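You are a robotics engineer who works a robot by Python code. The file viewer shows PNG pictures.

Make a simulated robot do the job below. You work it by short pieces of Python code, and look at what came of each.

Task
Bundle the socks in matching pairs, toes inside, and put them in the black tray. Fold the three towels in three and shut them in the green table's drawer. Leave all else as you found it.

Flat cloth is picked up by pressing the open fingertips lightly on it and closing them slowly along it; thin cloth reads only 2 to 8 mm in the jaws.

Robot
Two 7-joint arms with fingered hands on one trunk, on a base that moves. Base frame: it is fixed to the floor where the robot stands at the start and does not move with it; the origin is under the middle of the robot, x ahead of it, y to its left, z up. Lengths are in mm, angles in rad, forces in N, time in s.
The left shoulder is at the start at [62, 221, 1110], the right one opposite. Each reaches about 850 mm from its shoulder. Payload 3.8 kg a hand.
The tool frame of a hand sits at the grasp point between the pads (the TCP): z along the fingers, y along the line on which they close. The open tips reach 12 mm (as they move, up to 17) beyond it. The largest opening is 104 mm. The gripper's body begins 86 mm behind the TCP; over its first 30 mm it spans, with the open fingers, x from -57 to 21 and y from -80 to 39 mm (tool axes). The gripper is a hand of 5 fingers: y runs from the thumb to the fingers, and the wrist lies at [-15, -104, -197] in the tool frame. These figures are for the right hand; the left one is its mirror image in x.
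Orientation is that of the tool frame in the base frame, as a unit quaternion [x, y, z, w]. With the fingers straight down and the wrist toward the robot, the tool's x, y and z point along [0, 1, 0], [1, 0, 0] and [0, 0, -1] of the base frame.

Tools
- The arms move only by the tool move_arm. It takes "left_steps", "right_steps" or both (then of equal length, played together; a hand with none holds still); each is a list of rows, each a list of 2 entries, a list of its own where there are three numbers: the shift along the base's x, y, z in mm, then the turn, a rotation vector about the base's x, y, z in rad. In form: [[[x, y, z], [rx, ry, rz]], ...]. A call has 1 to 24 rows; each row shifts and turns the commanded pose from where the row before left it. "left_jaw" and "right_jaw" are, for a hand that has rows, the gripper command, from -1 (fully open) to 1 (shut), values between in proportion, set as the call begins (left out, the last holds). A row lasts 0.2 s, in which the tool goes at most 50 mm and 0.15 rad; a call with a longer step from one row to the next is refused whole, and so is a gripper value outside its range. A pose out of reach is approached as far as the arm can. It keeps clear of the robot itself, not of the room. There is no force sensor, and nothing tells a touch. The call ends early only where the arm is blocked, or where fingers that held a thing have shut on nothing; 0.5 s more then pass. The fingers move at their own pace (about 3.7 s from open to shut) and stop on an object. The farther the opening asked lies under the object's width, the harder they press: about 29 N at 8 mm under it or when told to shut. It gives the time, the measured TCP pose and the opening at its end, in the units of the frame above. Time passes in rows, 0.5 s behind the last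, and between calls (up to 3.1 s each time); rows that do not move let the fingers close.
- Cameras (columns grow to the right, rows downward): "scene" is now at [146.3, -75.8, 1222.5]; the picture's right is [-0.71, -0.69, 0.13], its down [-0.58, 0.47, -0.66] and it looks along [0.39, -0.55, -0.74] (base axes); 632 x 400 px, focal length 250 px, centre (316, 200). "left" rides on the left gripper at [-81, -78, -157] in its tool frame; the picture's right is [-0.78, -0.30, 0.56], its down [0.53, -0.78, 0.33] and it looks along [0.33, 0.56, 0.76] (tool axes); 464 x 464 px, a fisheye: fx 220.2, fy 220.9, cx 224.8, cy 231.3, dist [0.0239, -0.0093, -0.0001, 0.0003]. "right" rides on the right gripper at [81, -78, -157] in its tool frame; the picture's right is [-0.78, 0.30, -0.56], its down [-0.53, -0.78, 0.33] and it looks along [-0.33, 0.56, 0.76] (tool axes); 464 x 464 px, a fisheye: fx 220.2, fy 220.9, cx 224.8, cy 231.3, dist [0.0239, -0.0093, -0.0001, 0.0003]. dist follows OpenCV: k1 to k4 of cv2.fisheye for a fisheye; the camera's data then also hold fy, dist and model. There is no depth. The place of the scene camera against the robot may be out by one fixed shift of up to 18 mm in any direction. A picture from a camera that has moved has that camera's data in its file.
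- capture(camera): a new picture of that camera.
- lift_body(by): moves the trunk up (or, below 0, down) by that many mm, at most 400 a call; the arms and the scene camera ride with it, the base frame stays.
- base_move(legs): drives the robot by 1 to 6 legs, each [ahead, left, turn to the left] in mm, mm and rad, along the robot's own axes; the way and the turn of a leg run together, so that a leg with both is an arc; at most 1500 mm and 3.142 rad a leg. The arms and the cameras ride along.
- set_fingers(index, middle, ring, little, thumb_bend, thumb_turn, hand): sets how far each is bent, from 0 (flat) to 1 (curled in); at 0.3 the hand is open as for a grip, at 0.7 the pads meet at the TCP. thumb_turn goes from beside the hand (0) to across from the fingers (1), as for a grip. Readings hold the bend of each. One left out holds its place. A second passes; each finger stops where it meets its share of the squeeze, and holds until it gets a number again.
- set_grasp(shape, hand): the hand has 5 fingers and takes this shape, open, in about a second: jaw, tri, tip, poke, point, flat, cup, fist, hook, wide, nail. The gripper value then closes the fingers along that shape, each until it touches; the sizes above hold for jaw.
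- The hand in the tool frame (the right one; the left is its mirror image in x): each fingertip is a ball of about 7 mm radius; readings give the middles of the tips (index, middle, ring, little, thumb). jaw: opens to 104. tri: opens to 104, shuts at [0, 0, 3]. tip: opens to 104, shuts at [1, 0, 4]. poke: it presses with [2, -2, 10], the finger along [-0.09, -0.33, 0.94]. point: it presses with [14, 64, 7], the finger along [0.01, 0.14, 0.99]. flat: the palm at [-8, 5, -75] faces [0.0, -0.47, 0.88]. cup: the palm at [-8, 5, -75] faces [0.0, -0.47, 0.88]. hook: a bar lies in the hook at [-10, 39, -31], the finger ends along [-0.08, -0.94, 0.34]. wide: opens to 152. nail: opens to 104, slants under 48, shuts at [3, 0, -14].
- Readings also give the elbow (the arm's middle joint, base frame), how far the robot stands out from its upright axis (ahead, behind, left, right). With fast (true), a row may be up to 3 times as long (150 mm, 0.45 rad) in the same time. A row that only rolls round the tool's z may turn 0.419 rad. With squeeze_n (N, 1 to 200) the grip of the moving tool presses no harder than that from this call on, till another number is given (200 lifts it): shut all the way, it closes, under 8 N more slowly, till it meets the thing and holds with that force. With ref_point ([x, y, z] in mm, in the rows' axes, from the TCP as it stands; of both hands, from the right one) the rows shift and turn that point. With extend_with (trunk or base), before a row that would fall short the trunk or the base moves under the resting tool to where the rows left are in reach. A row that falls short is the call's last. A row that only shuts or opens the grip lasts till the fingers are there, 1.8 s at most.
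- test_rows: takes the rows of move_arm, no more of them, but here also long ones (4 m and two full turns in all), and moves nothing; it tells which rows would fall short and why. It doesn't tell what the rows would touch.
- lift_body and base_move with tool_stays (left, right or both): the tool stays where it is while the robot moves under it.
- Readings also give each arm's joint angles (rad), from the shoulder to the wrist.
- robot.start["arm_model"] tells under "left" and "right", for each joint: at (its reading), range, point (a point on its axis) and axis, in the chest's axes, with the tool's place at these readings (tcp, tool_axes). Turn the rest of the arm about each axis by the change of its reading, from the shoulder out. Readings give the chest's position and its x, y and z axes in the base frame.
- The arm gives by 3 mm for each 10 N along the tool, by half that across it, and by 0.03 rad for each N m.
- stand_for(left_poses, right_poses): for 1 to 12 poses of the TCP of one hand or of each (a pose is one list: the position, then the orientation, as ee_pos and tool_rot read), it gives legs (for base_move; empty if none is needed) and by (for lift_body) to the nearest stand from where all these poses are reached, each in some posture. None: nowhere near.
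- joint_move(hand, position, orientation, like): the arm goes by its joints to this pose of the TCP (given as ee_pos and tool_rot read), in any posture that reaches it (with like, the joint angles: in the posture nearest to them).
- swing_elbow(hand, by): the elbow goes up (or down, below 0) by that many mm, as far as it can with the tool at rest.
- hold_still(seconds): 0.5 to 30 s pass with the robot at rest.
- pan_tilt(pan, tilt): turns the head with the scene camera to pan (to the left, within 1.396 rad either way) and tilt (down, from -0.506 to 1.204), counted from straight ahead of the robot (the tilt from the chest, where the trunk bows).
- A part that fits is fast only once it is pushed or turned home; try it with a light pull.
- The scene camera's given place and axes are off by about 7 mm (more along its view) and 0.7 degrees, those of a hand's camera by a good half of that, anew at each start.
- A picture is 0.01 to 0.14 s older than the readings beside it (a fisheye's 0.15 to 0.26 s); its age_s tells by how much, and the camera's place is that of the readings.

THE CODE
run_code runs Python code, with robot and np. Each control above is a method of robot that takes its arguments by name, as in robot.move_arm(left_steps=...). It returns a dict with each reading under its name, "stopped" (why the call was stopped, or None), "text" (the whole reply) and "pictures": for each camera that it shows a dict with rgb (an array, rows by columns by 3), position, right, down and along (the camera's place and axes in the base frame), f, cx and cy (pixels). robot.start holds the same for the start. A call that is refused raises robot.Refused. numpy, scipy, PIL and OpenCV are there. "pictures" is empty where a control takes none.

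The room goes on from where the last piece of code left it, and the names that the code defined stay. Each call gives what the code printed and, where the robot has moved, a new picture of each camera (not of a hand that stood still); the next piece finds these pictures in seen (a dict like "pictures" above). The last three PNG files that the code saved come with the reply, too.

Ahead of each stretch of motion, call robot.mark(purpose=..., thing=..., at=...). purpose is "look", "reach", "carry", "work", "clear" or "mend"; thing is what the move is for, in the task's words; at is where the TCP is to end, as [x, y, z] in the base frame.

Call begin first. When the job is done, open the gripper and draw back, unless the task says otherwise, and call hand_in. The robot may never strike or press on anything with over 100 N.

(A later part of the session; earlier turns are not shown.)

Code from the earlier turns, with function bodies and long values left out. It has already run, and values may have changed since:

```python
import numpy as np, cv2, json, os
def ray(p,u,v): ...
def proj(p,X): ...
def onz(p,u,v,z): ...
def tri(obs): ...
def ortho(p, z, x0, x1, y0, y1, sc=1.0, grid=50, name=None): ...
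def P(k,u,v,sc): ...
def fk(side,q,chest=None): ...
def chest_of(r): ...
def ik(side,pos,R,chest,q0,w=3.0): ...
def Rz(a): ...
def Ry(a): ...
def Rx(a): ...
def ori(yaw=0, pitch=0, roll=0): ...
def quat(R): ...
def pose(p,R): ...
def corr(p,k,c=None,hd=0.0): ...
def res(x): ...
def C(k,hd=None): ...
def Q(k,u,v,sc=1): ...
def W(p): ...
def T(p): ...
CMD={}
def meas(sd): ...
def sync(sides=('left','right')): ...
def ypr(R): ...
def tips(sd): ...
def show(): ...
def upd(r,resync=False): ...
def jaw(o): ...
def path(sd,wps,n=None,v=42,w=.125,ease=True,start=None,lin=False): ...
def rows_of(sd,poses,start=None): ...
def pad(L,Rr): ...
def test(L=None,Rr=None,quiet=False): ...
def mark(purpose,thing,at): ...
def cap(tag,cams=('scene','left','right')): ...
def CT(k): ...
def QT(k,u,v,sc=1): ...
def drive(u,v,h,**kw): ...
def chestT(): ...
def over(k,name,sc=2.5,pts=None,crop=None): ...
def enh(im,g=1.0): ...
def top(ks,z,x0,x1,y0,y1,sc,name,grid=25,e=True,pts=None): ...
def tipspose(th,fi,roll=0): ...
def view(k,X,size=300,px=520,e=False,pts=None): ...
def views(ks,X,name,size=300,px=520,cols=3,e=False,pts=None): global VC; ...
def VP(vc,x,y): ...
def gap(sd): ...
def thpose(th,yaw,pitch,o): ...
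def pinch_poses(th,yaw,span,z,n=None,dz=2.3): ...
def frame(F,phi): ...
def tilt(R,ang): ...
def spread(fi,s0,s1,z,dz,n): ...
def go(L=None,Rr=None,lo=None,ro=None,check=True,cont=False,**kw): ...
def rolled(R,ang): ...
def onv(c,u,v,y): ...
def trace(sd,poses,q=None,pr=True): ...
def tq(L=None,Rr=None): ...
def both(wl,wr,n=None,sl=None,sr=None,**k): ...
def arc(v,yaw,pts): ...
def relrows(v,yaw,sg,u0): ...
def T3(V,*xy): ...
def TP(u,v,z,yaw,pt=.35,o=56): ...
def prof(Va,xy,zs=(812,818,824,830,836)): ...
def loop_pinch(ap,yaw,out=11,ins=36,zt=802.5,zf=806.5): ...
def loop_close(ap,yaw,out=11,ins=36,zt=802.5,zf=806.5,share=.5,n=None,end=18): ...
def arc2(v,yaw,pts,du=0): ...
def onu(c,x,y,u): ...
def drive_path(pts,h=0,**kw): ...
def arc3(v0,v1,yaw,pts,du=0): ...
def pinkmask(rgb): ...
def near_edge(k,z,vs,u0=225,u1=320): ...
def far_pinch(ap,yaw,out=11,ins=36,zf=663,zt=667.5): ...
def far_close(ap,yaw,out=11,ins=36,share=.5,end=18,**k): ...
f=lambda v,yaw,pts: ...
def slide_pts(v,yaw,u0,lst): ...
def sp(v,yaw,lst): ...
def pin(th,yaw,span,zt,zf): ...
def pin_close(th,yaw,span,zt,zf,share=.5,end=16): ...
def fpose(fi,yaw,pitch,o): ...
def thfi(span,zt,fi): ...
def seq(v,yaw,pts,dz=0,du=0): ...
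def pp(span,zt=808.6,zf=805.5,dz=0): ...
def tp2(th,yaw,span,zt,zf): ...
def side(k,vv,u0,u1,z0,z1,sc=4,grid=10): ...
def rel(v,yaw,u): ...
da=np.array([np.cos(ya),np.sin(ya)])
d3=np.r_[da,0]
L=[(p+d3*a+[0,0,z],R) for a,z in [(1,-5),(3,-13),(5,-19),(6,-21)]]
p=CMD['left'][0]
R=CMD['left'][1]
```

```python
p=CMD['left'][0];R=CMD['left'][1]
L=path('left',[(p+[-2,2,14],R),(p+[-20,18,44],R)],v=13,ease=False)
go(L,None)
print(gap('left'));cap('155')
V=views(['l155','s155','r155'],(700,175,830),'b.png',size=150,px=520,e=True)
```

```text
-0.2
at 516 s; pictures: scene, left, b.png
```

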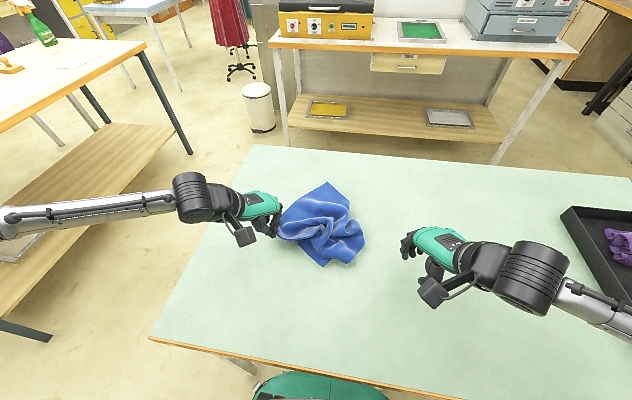

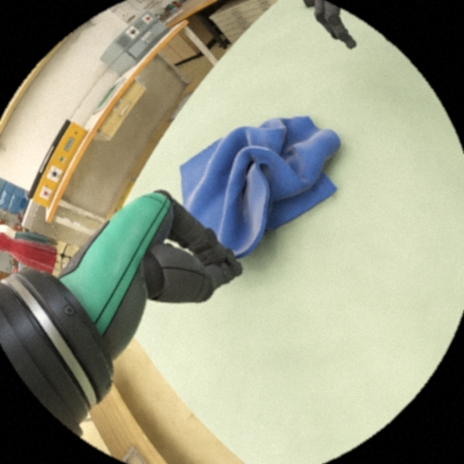

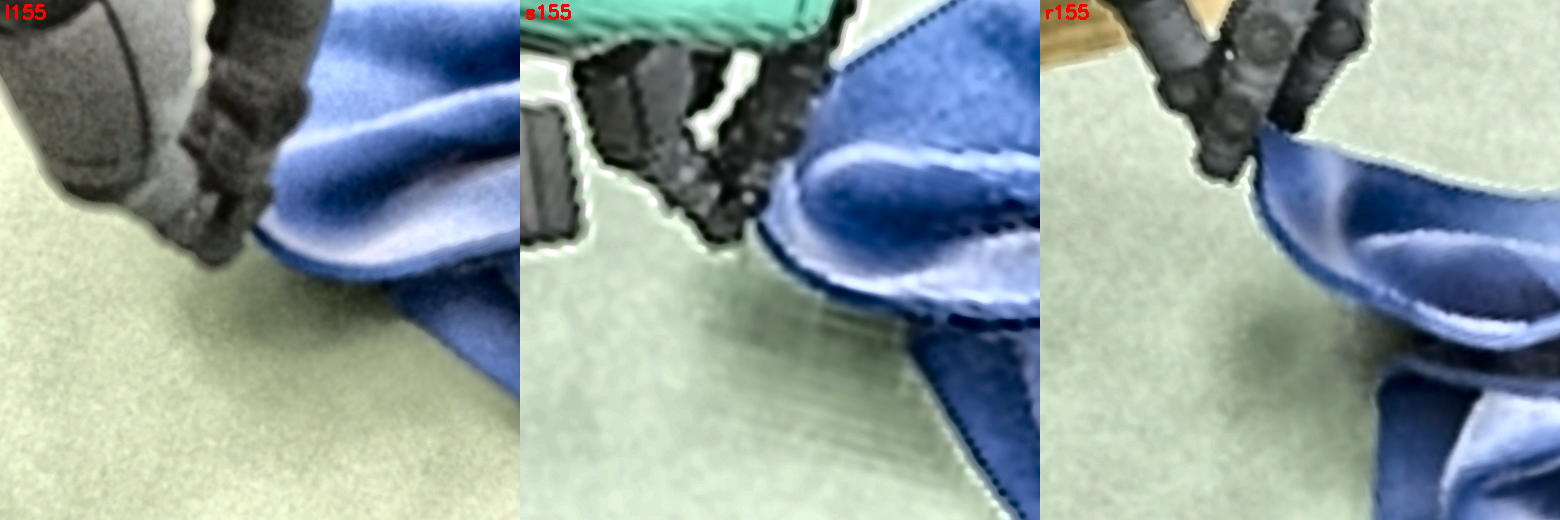

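```python
L=path('left',[((675,235,885),ori(-.62,.02,0)),((655,305,890),ori(-.65,.04,0))],v=18)
print(tq(L,None)['text'][:60])
mark('work','blue towel',L[-1][0])
go(L,None)
show();print(gap('left'));cap('156')
top(['l156','s156','r156'],806,600,980,-60,330,1.35,'a.png',grid=20)
V=views(['l156','s156','r156'],(720,170,825),'b.png',size=380,px=520,e=True)
```

```text
every row is in reach
left fingertips at the last pose, as n
t 520.3 stopped None robot(T) [272.  10.] 0.008 chest [257.9, -15.7, 1252.1] out [440.0, 380.0, 580.0, 540.0]
left [656.  305.9 890.4] ypr [-0.646  0.035 -0.   ] err [1.  0.9 0.4] open 0.0 bend [0.7, 0.7, 0.71, 0.71, 0.72, 1.0] tipz [879.9 878.1 883.9 895.8 882.3] q [0.927, 1.578, -1.414, 2.107, 1.358, -0.435, -0.112] elb [ 320.  523. 1237.]
right [ 639.9 -119.9  884.7] ypr [0.445 0.053 0.005] err [-0.1  0.1 -0.3] open 40.6 bend [0.55, 0.54, 0.55, 0.54, 0.54, 1.0] tipz [874.7 874.5 879.1 890.9 873.1] q [0.37, 1.093, -0.909, 2.33, 0.41, -0.984, 0.777] elb [ 366. -459. 1109.]
5.7
at 520 s; pictures: scene, left, a.png, b.png
```

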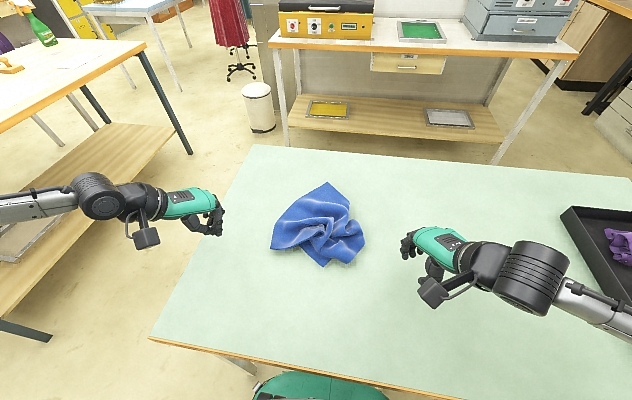

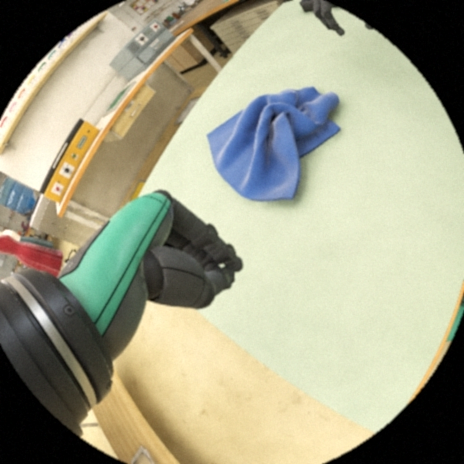

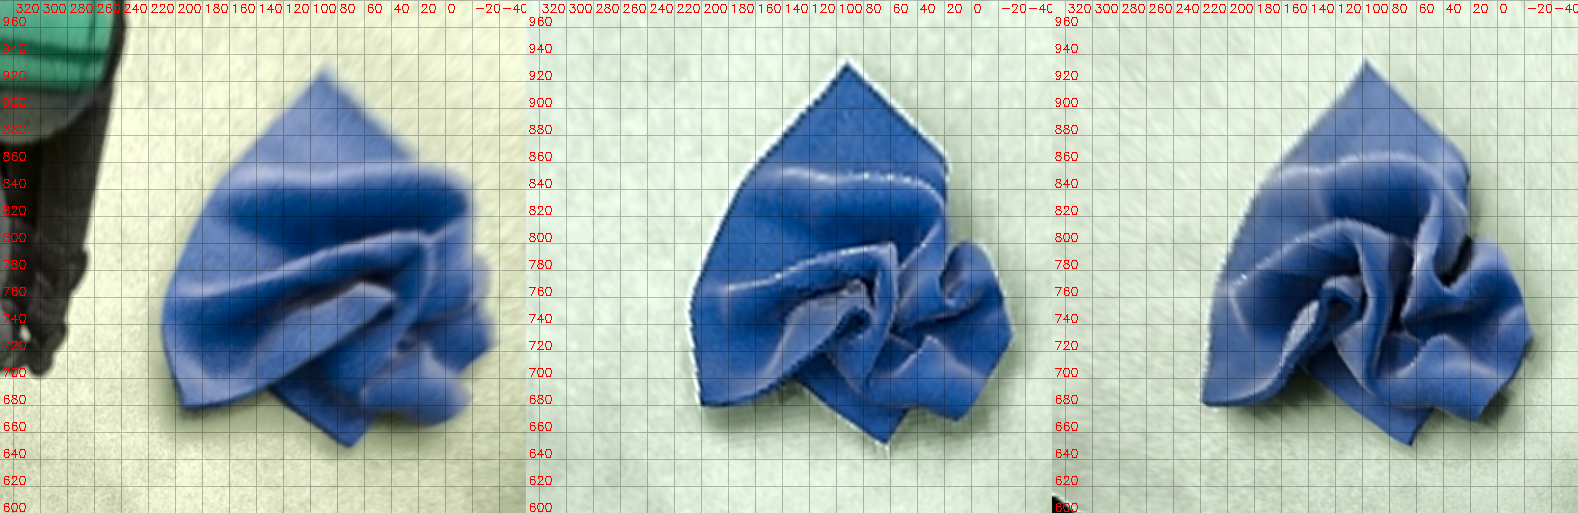

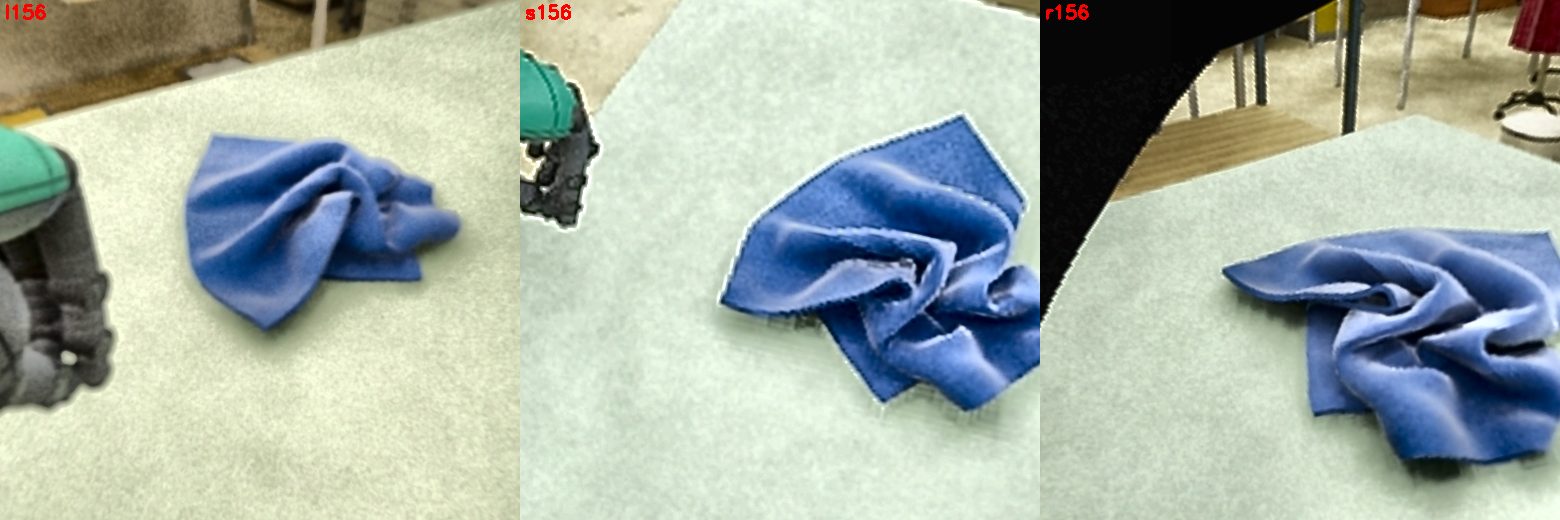

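```python
V=views(['l156','s156','r156'],(690,185,812),'b.png',size=110,px=520,e=True)
top(['l156','s156','r156'],807,640,800,100,240,3.6,'a.png',grid=10)
```

```text
at 520 s; pictures: b.png, a.png
```

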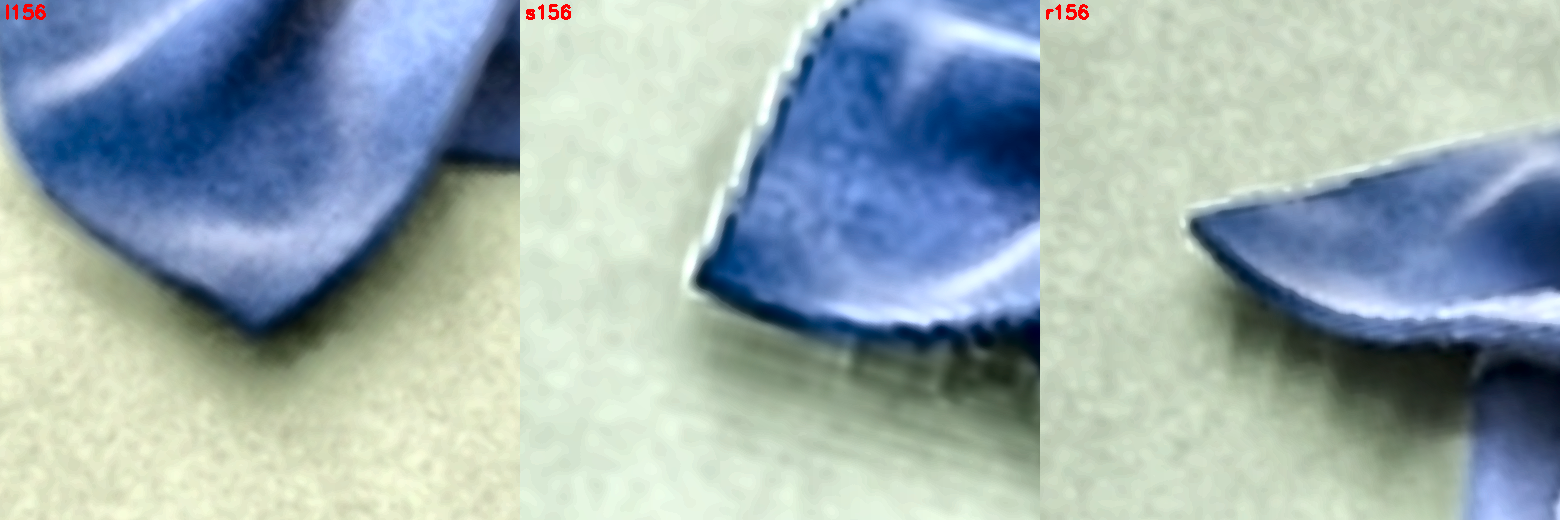

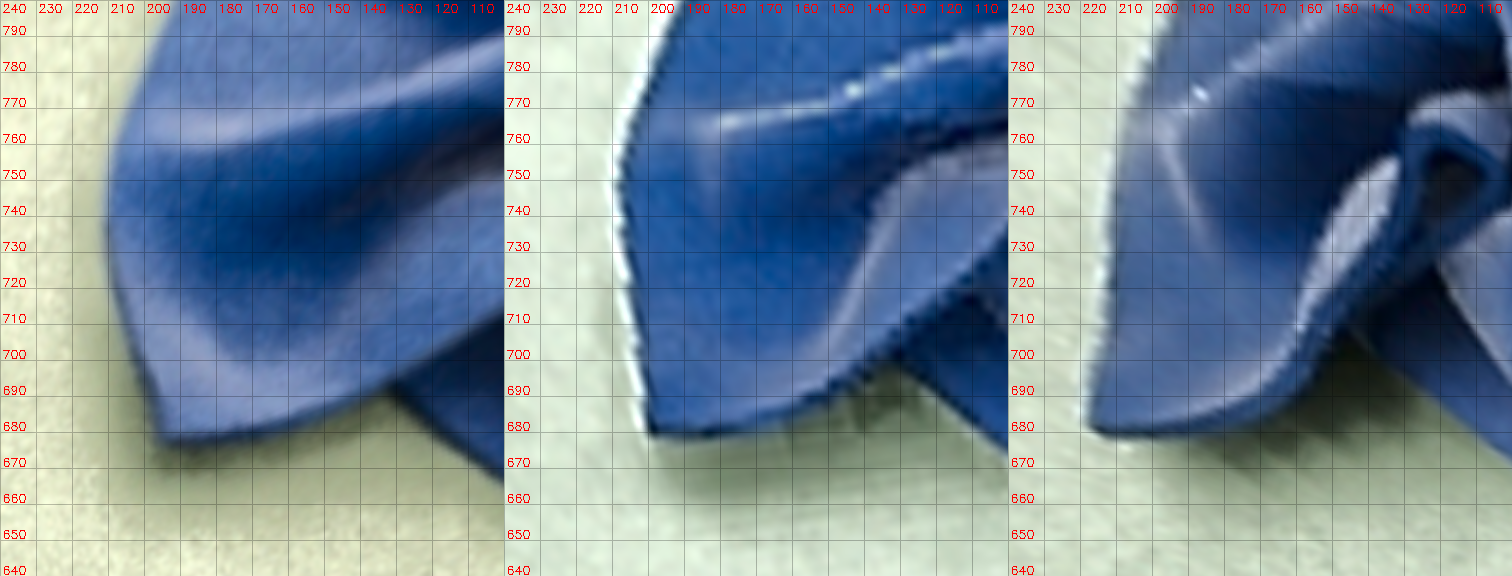

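```python
print(T3(V,(258,333),(698,282),(1190,220)))
ya=-.52;Ac=np.array([672.,196]);da=np.array([np.cos(ya),np.sin(ya)])
th=Ac+14*da-np.array([.8,.8])
(pA,RA),oA,clA=pinch_poses(th,ya,58,801.5,dz=1.2)
L=path('left',[(pA+[-10,36,62],RA),(pA+[0,2,34],RA),(pA+[0,0,20],RA)],n=7)+[(pA+[0,0,10],RA),(pA+[0,0,3],RA),(pA,RA)]
print(oA,tq(L+clA,None)['text'][:60])
mark('mend','blue towel',pA)
go(L,None,lo=oA)
print(tips('left').round(1));cap('157')
V=views(['l157','s157','r157'],(705,175,812),'b.png',size=130,px=520,e=True)
```

```text
(array([671.9, 197.7, 819.5]), [1.8, 2.8, 1.7])
44.01241246491995 every row is in reach
left fingertips at the last pose, as n
[[732.9 154.1 813.2]
 [741.  169.  812.7]
 [750.5 182.8 817. ]
 [757.6 195.9 828.9]
 [685.8 189.9 812.6]]
at 523 s; pictures: scene, left, b.png
```

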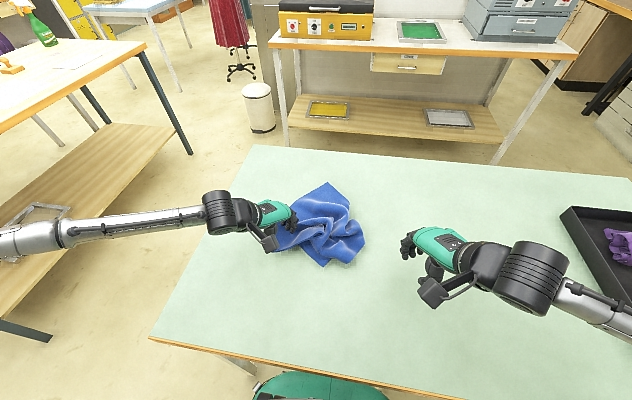

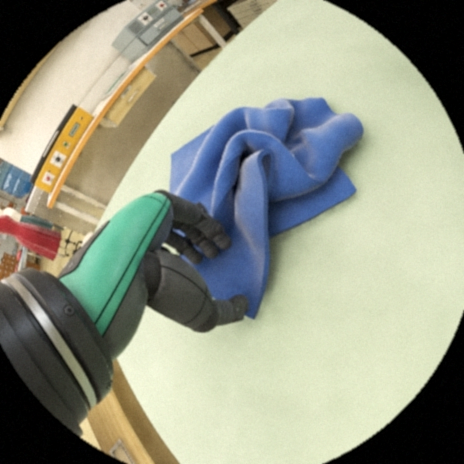

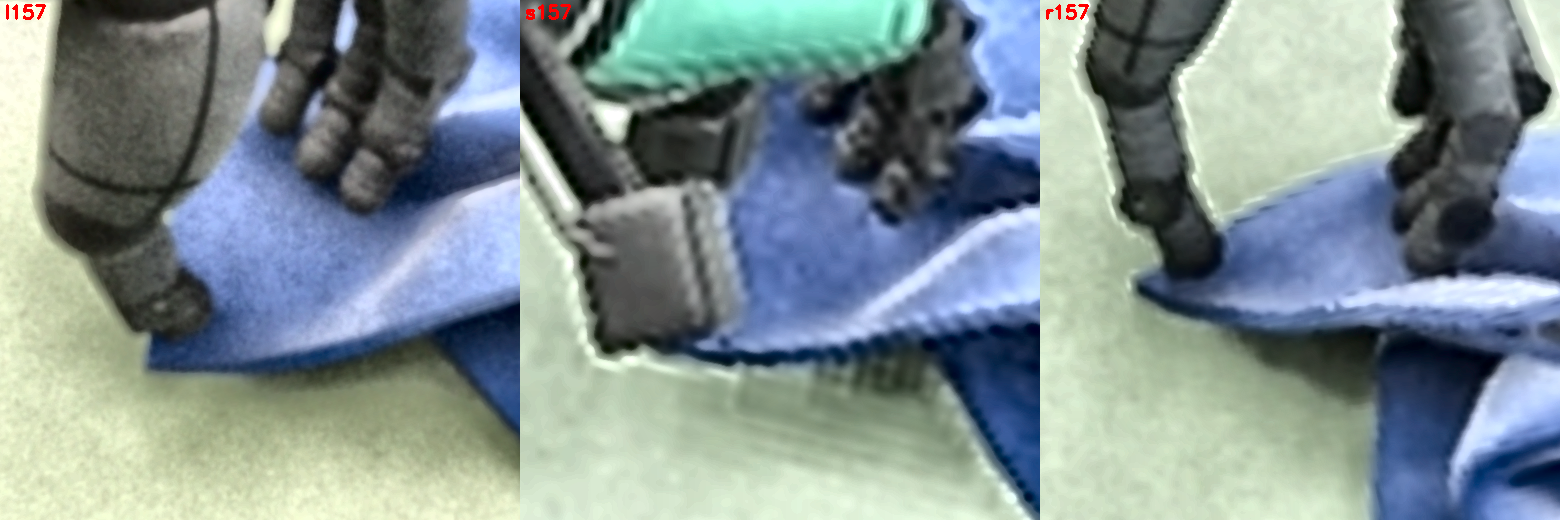

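```python
go(clA+[clA[-1]]*2,None,lo=0)
print(gap('left'),tips('left').round(1));cap('158')
V=views(['l158','s158','r158'],(725,165,815),'b.png',size=130,px=520,e=True)
```

```text
-0.0 [[725.9 157.6 812.1]
 [734.6 172.1 813.2]
 [742.5 187.8 815.2]
 [751.6 200.  827.9]
 [729.6 164.3 816.6]]
at 526 s; pictures: scene, left, b.png
```

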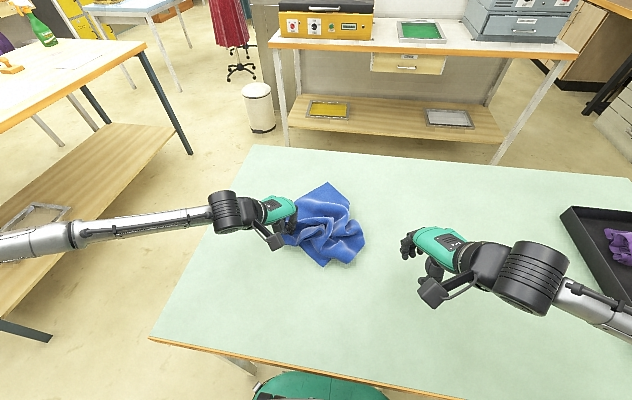

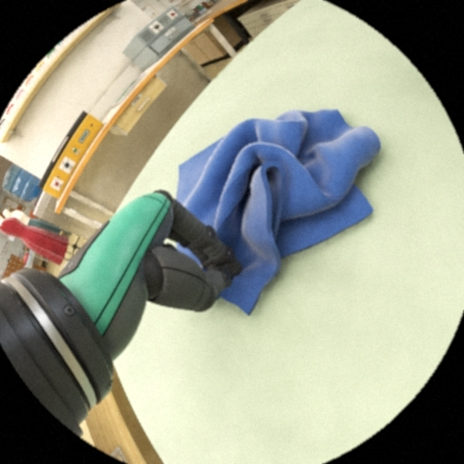

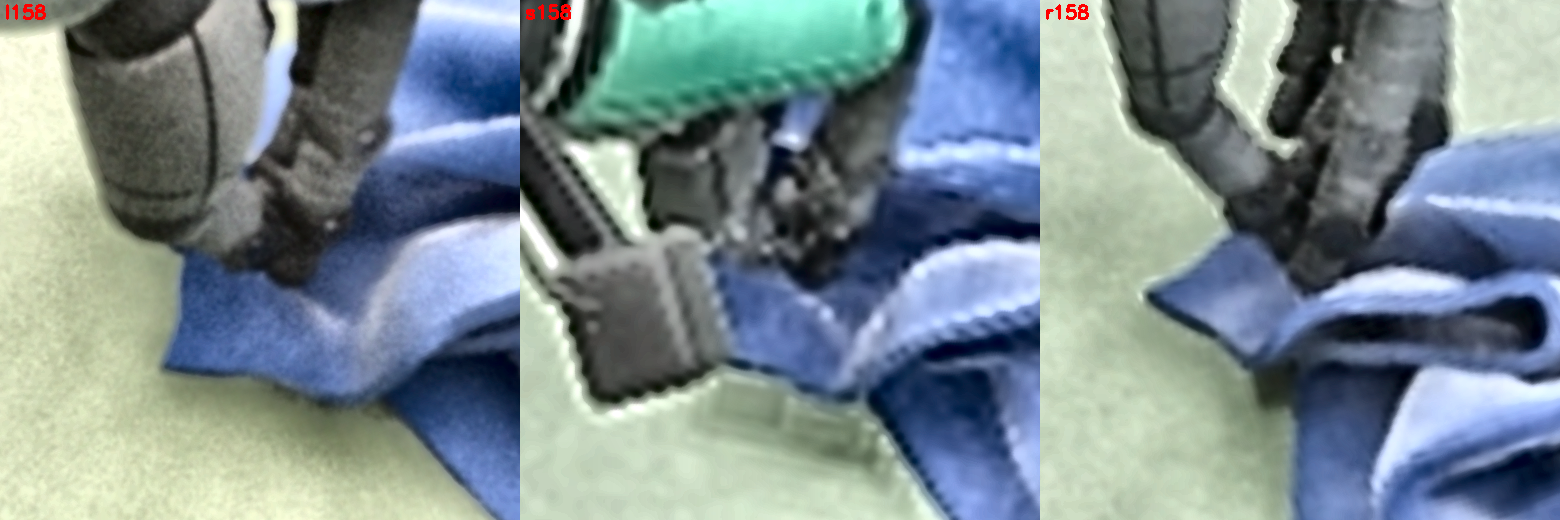

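```python
p=CMD['left'][0];R=CMD['left'][1]
L=[(p+[0,0,6],R),(p+[-1,1,20],R)]
L+=path('left',[((700,190,858),ori(-.7,-.02,0)),((668,208,852),ori(-.8,-.06,0))],start=L[-1],n=5)
Rr=path('right',[((635,-35,862),ori(.75,-.02,0))],n=len(L))
print(tq(L,Rr)['text'][:60])
mark('mend','blue towel',Rr[-1][0])
go(L,Rr,lo=40,ro=40)
cap('159')
top(['l159','s159','r159'],812,620,860,-70,230,1.75,'a.png',grid=20)
V=views(['l159','s159','r159'],(695,10,815),'b.png',size=170,px=520,e=True)
V2=views(['l159','s159','r159'],(700,150,815),'c.png',size=170,px=520,e=True)
```

```text
every row is in reach
left fingertips at the last pose, as n
at 527 s; pictures: scene, right, left, a.png, b.png, c.png
```

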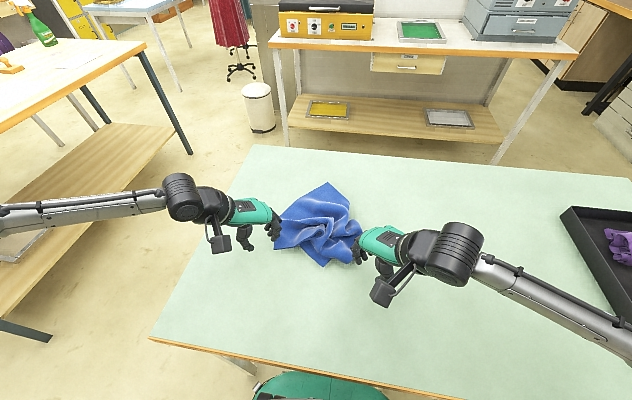

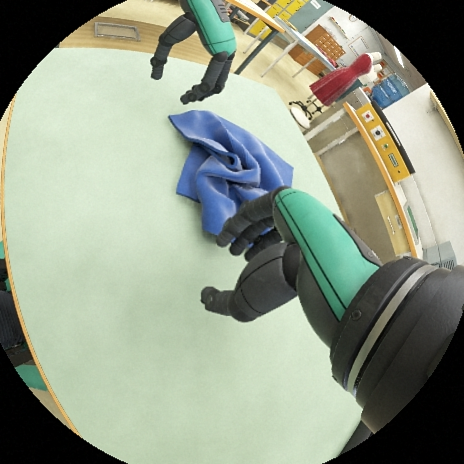

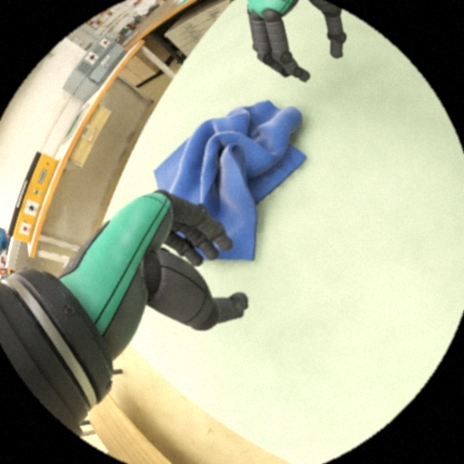

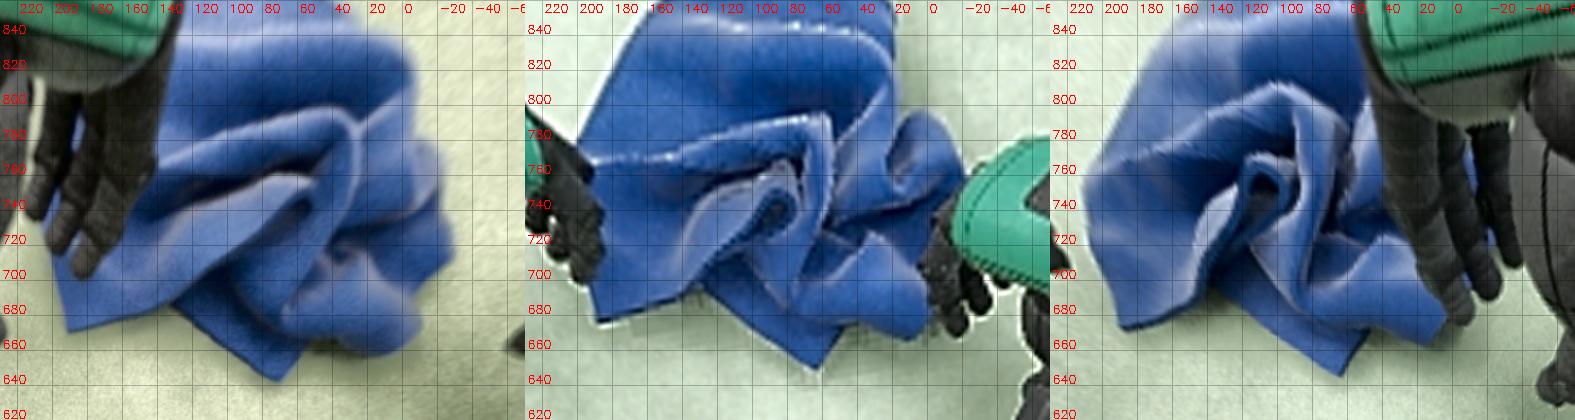

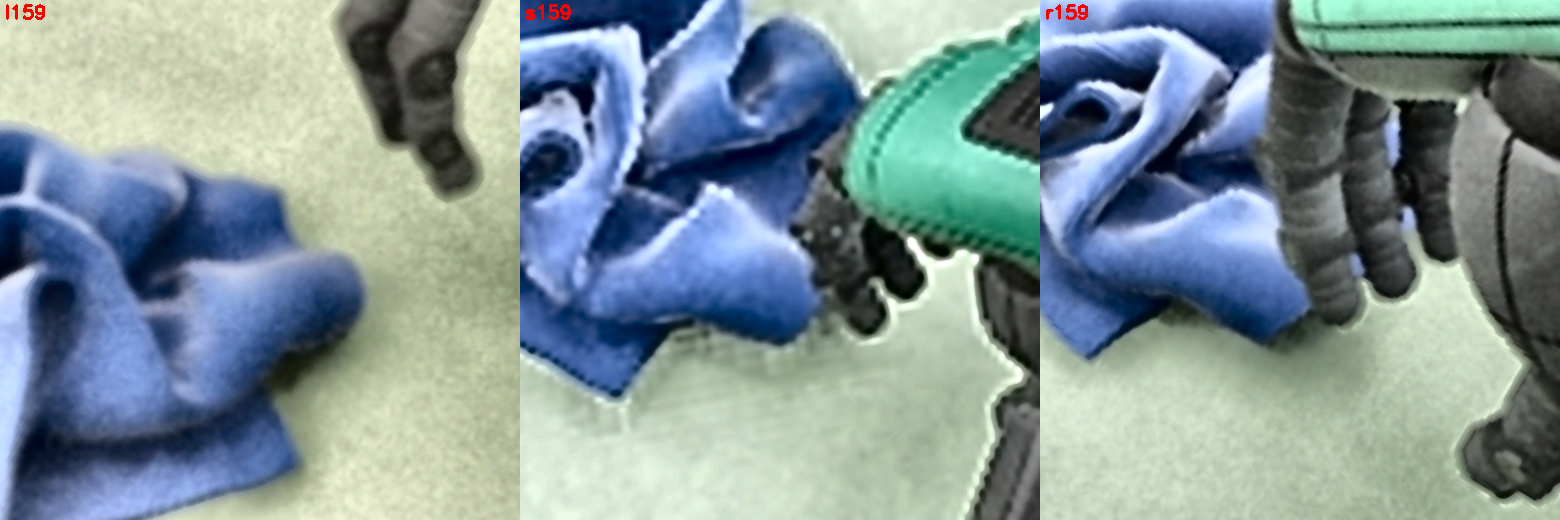

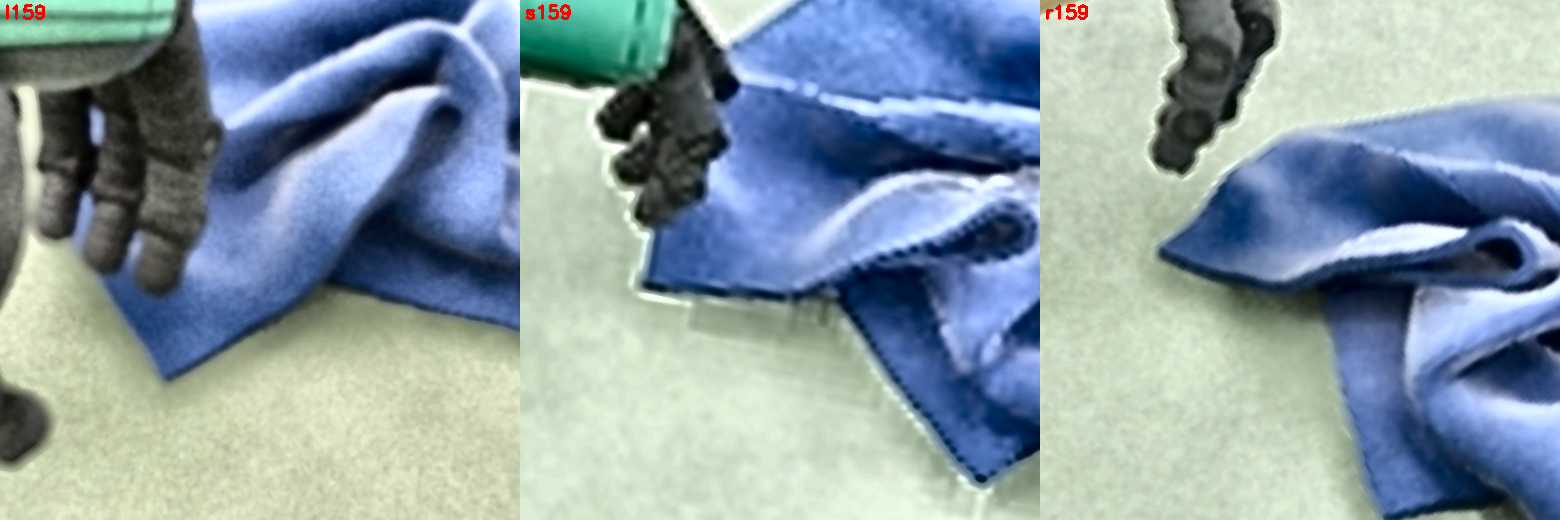

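```python
print(T3(V2,(167,379),(644,291),(1160,254)),T3(V2,(982,485),(1383,519)),T3(V,(298,466),(617,397),(1089,359)))
Fl=np.array([692.,171,0]);Fr=np.array([670.,68,0]);yl=-.8;yr=.55
L=path('left',[fpose(Fl+[-3,3,824],yl,-.08,40)],n=3)+[fpose(Fl+[-1,1,812],yl,-.08,40),fpose(Fl+[0,0,805],yl,-.08,40),fpose(Fl+[0,0,801.3],yl,-.08,40)]
Rr=path('right',[fpose(Fr+[-8,-30,842],.62,-.06,40),fpose(Fr+[-6,-4,826],yr,-.08,40)],n=3)+[fpose(Fr+[-3,-1,812],yr,-.08,40),fpose(Fr+[0,0,805],yr,-.08,40),fpose(Fr+[0,0,801.3],yr,-.08,40)]
t=tq(L,Rr);print(t['text'][:300])
```

```text
(array([673.6, 189.3, 809.4]), [1.8, 2.3, 0.7]) (array([645. ,  63. , 815.8]), [1.9, 1.9]) (array([647.8,  65.3, 806.8]), [4.1, 3.9, 0.7])
every row is in reach
left fingertips at the last pose, as now bent (base frame): [[702.0, 98.0, 809.0], [715.0, 108.0, 809.0], [728.0, 118.0, 813.0], [742.0, 126.0, 824.0], [673.0, 144.0, 814.0]]
right fingertips at the last pose, as now bent (base frame): [[671.0, 7.0, 808.0], [678.0, -9.0, 808.0]
at 527 s; pictures: scene
```

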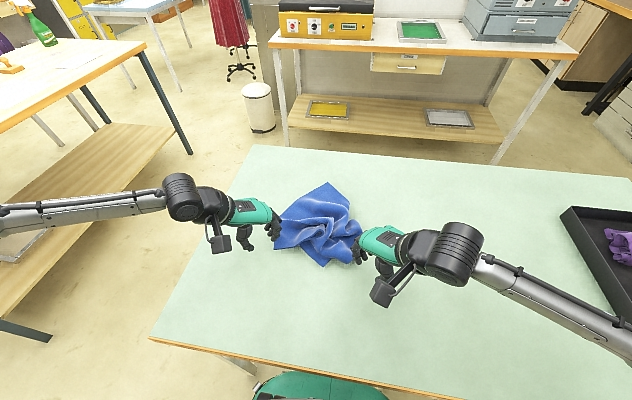

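```python
Fl=np.array([695.,173,0]);Fr=np.array([669.,68,0]);zp=801
L=path('left',[fpose(Fl+[-3,3,824],yl,-.08,40)],n=3)+[fpose(Fl+[-1,1,812],yl,-.08,40),fpose(Fl+[0,0,805],yl,-.08,40),fpose(Fl+[0,0,zp],yl,-.08,40)]
Rr=path('right',[fpose(Fr+[-8,-30,842],.62,-.06,40),fpose(Fr+[-6,-4,826],yr,-.08,40)],n=3)+[fpose(Fr+[-3,-1,812],yr,-.08,40),fpose(Fr+[0,0,805],yr,-.08,40),fpose(Fr+[0,0,zp],yr,-.08,40)]
L2,R2=both([fpose((680,190,zp),-.88,-.08,40),fpose((640,195,zp),-1.0,-.08,40)],[fpose((650,25,zp),.72,-.08,40),fpose((632,-60,zp),1.0,-.08,40)],sl=L[-1],sr=Rr[-1],v=16)
print(len(L2),tq(L+L2,Rr+R2)['text'][:60])
mark('work','blue towel',R2[-1][0])
go(L+L2,Rr+R2)
show();cap('160')
top(['l160','s160','r160'],808,580,940,-130,270,1.3,'a.png',grid=20)
V=views(['l160','s160','r160'],(710,70,815),'b.png',size=380,px=520,e=True)
```

```text
11 every row is in reach
left fingertips at the last pose, as n
t 531.3 stopped None robot(T) [272.  10.] 0.008 chest [257.0, -15.6, 1252.2] out [430.0, 380.0, 560.0, 520.0]
left [628.7 216.5 816.6] ypr [-1.002 -0.064  0.007] err [ 3.1 -0.9  3. ] open 40.3 bend [0.55, 0.55, 0.55, 0.55, 0.54, 1.0] tipz [803.9 804.7 807.8 819.7 808.8] q [0.977, 1.272, -1.593, 2.023, 1.22, -0.527, -0.232] elb [ 387.  502. 1182.]
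right [618.6 -79.4 817.6] ypr [ 0.999 -0.071 -0.003] err [0.9 3.  4. ] open 38.9 bend [0.54, 0.55, 0.55, 0.54, 0.54, 1.0] tipz [803.9 804.1 808.9 820.5 809.3] q [0.576, 0.953, -1.168, 2.075, 0.798, -0.843, 0.08] elb [ 406. -433. 1091.]
at 531 s; pictures: scene, right, left, a.png, b.png
```

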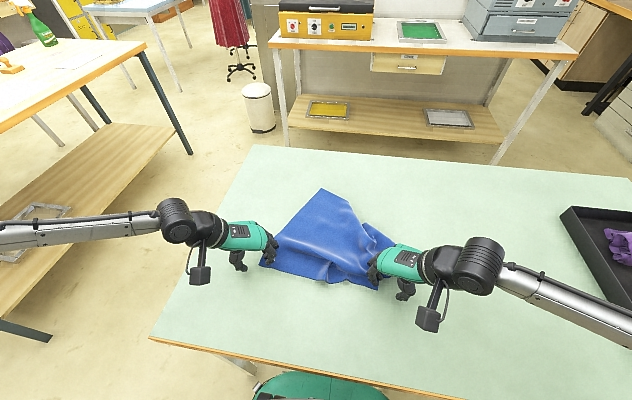

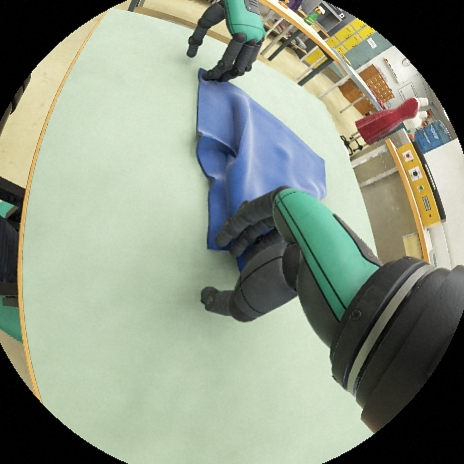

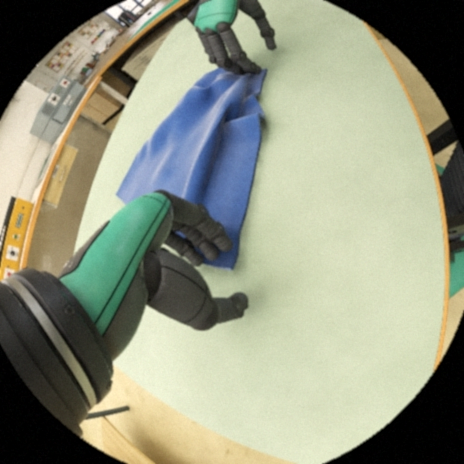

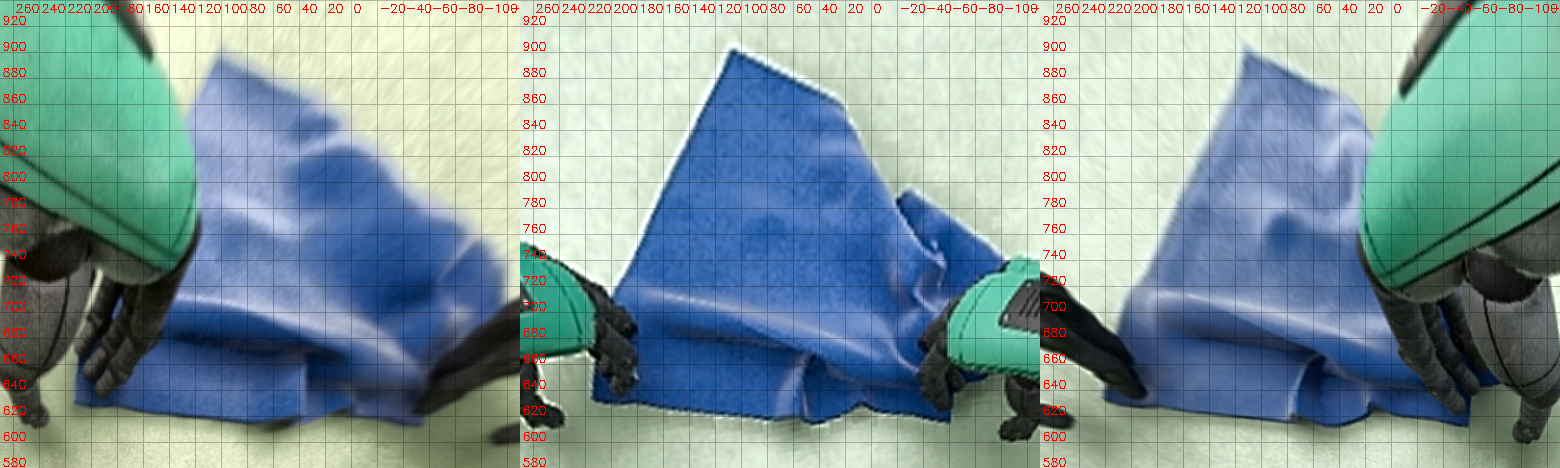

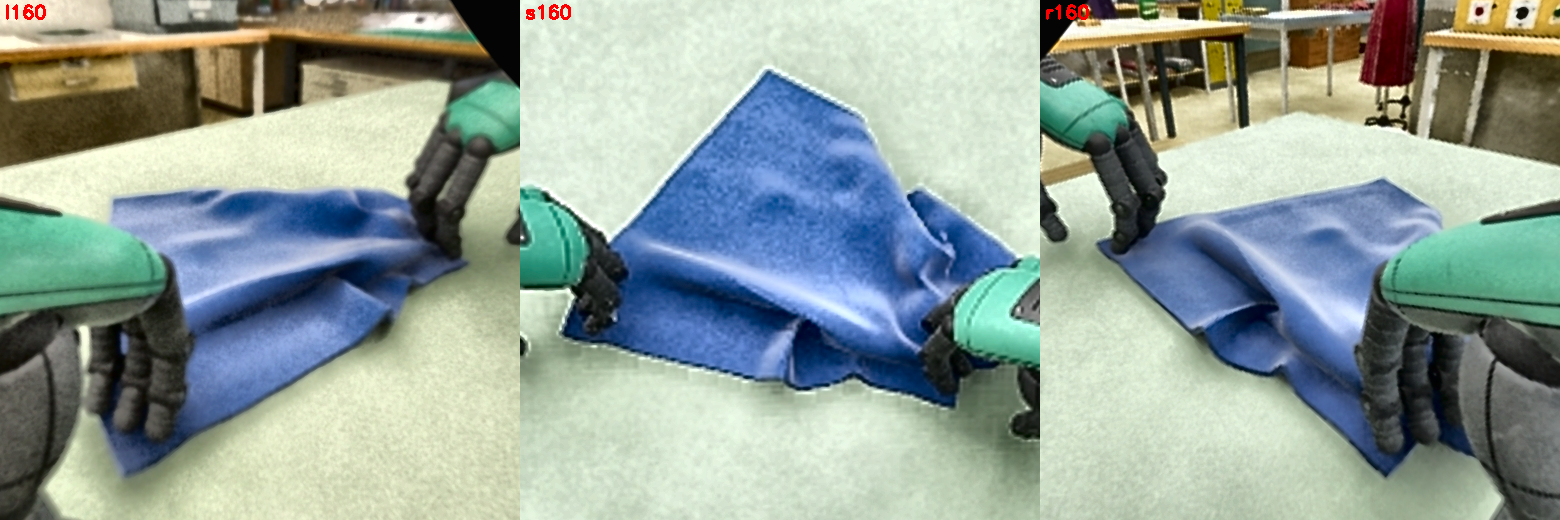

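```python
yl=-.95;yr=1.2
Ac=np.array([630.,214]);Bc=np.array([614.,-59])
thl=Ac+[8,-10];thr=Bc+[10,9]
(pA,RA),oA,clA=pinch_poses(thl,yl,60,801.5,dz=1.5);(pB,RB),oB,clB=pinch_poses(thr,yr,60,801.5,dz=1.5)
pL,RL=CMD['left'];pR,RR=CMD['right']
L=[(pL+[0,0,7],RL),(pL+[2,-2,20],RL)];Rr=[(pR+[0,0,7],RR),(pR+[0,2,22],RR)]
L+=path('left',[(pA+[0,0,26],RA)],start=L[-1],n=3,ease=False);Rr+=path('right',[(pB+[0,0,28],RB)],start=Rr[-1],n=3,ease=False)
print(oA,tq(L,Rr)['text'][:60])
mark('reach','blue towel',pB)
go(L,Rr,lo=oA,ro=oB)
cap('161')
top(['l161','s161','r161'],805,590,720,-90,60,3.4,'a.png',grid=10,pts=list(tips('right')))
top(['l161','s161','r161'],805,600,730,100,250,3.4,'b.png',grid=10,pts=list(tips('left')))
V=views(['l161','s161','r161'],(635,-10,810),'c.png',size=170,px=520,e=True)
```

```text
46.0187470712277 every row is in reach
left fingertips at the last pose, as n
at 533 s; pictures: scene, right, left, a.png, b.png, c.png
```

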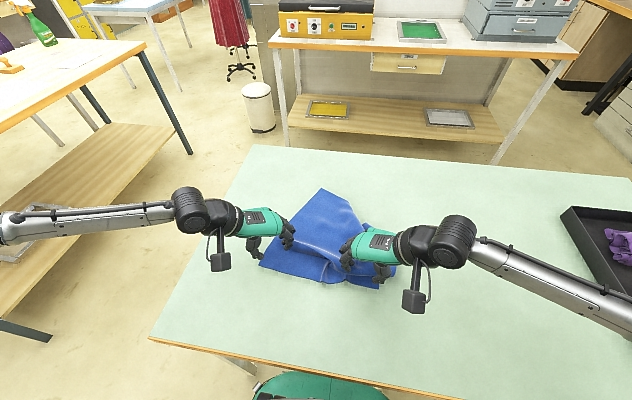

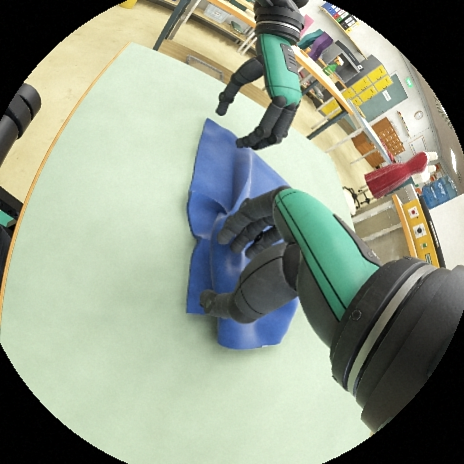

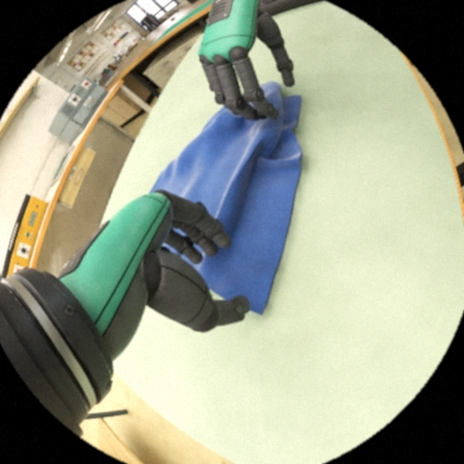

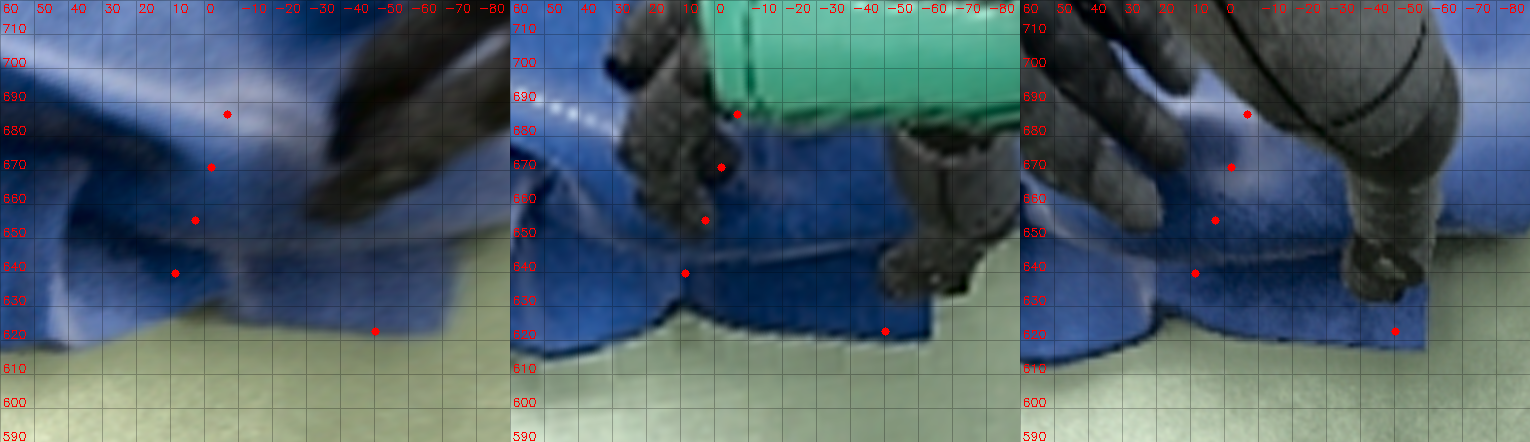

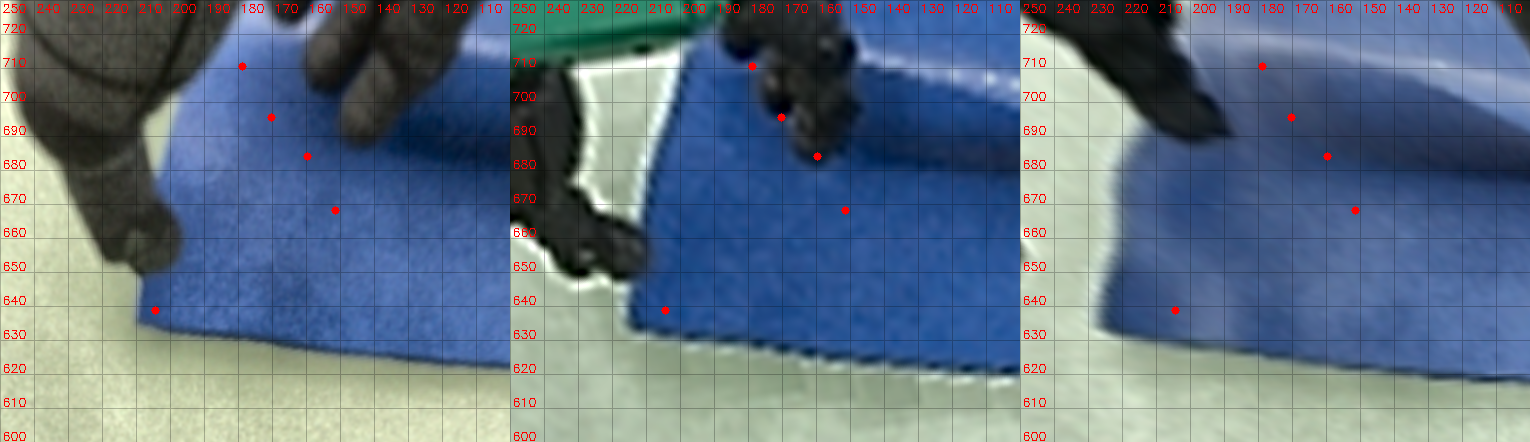

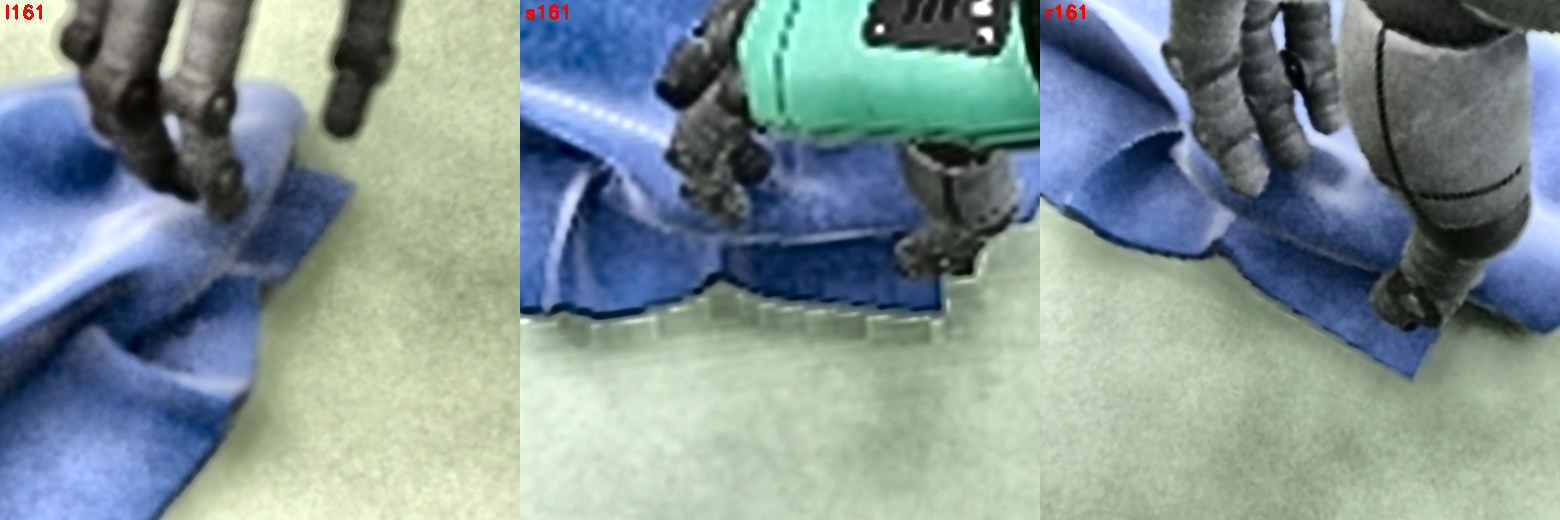

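```python
yl=-1.08
thl=np.array([642.,202.5])-.8
(pA,RA),oA2,clA=pinch_poses(thl,yl,60,801.5,dz=2.2)
L=path('left',[(pA+[0,0,12],RA)],n=2,ease=False)+[(pA+[0,0,4],RA),(pA,RA)]
print(oA2,tq(L+clA,None)['text'][:60])
mark('reach','blue towel',pA)
go(L,None);print(tips('left').round(1))
go(clA+[clA[-1]]*2,None,lo=0)
print(gap('left'),tips('left').round(1));cap('162')
V=views(['l162','s162','r162'],(660,165,815),'b.png',size=130,px=520,e=True)
```

```text
46.04031978595719 every row is in reach
left fingertips at the last pose, as n
[[664.4 146.  813.3]
 [681.2 152.1 813.6]
 [694.1 161.2 816.7]
 [709.8 167.9 828.9]
 [642.2 202.3 811.4]]
18.8 [[666.  148.7 813.4]
 [679.7 157.8 813.7]
 [692.1 168.6 816.7]
 [706.9 174.  829.3]
 [660.9 168.  811.3]]
at 537 s; pictures: scene, left, b.png
```

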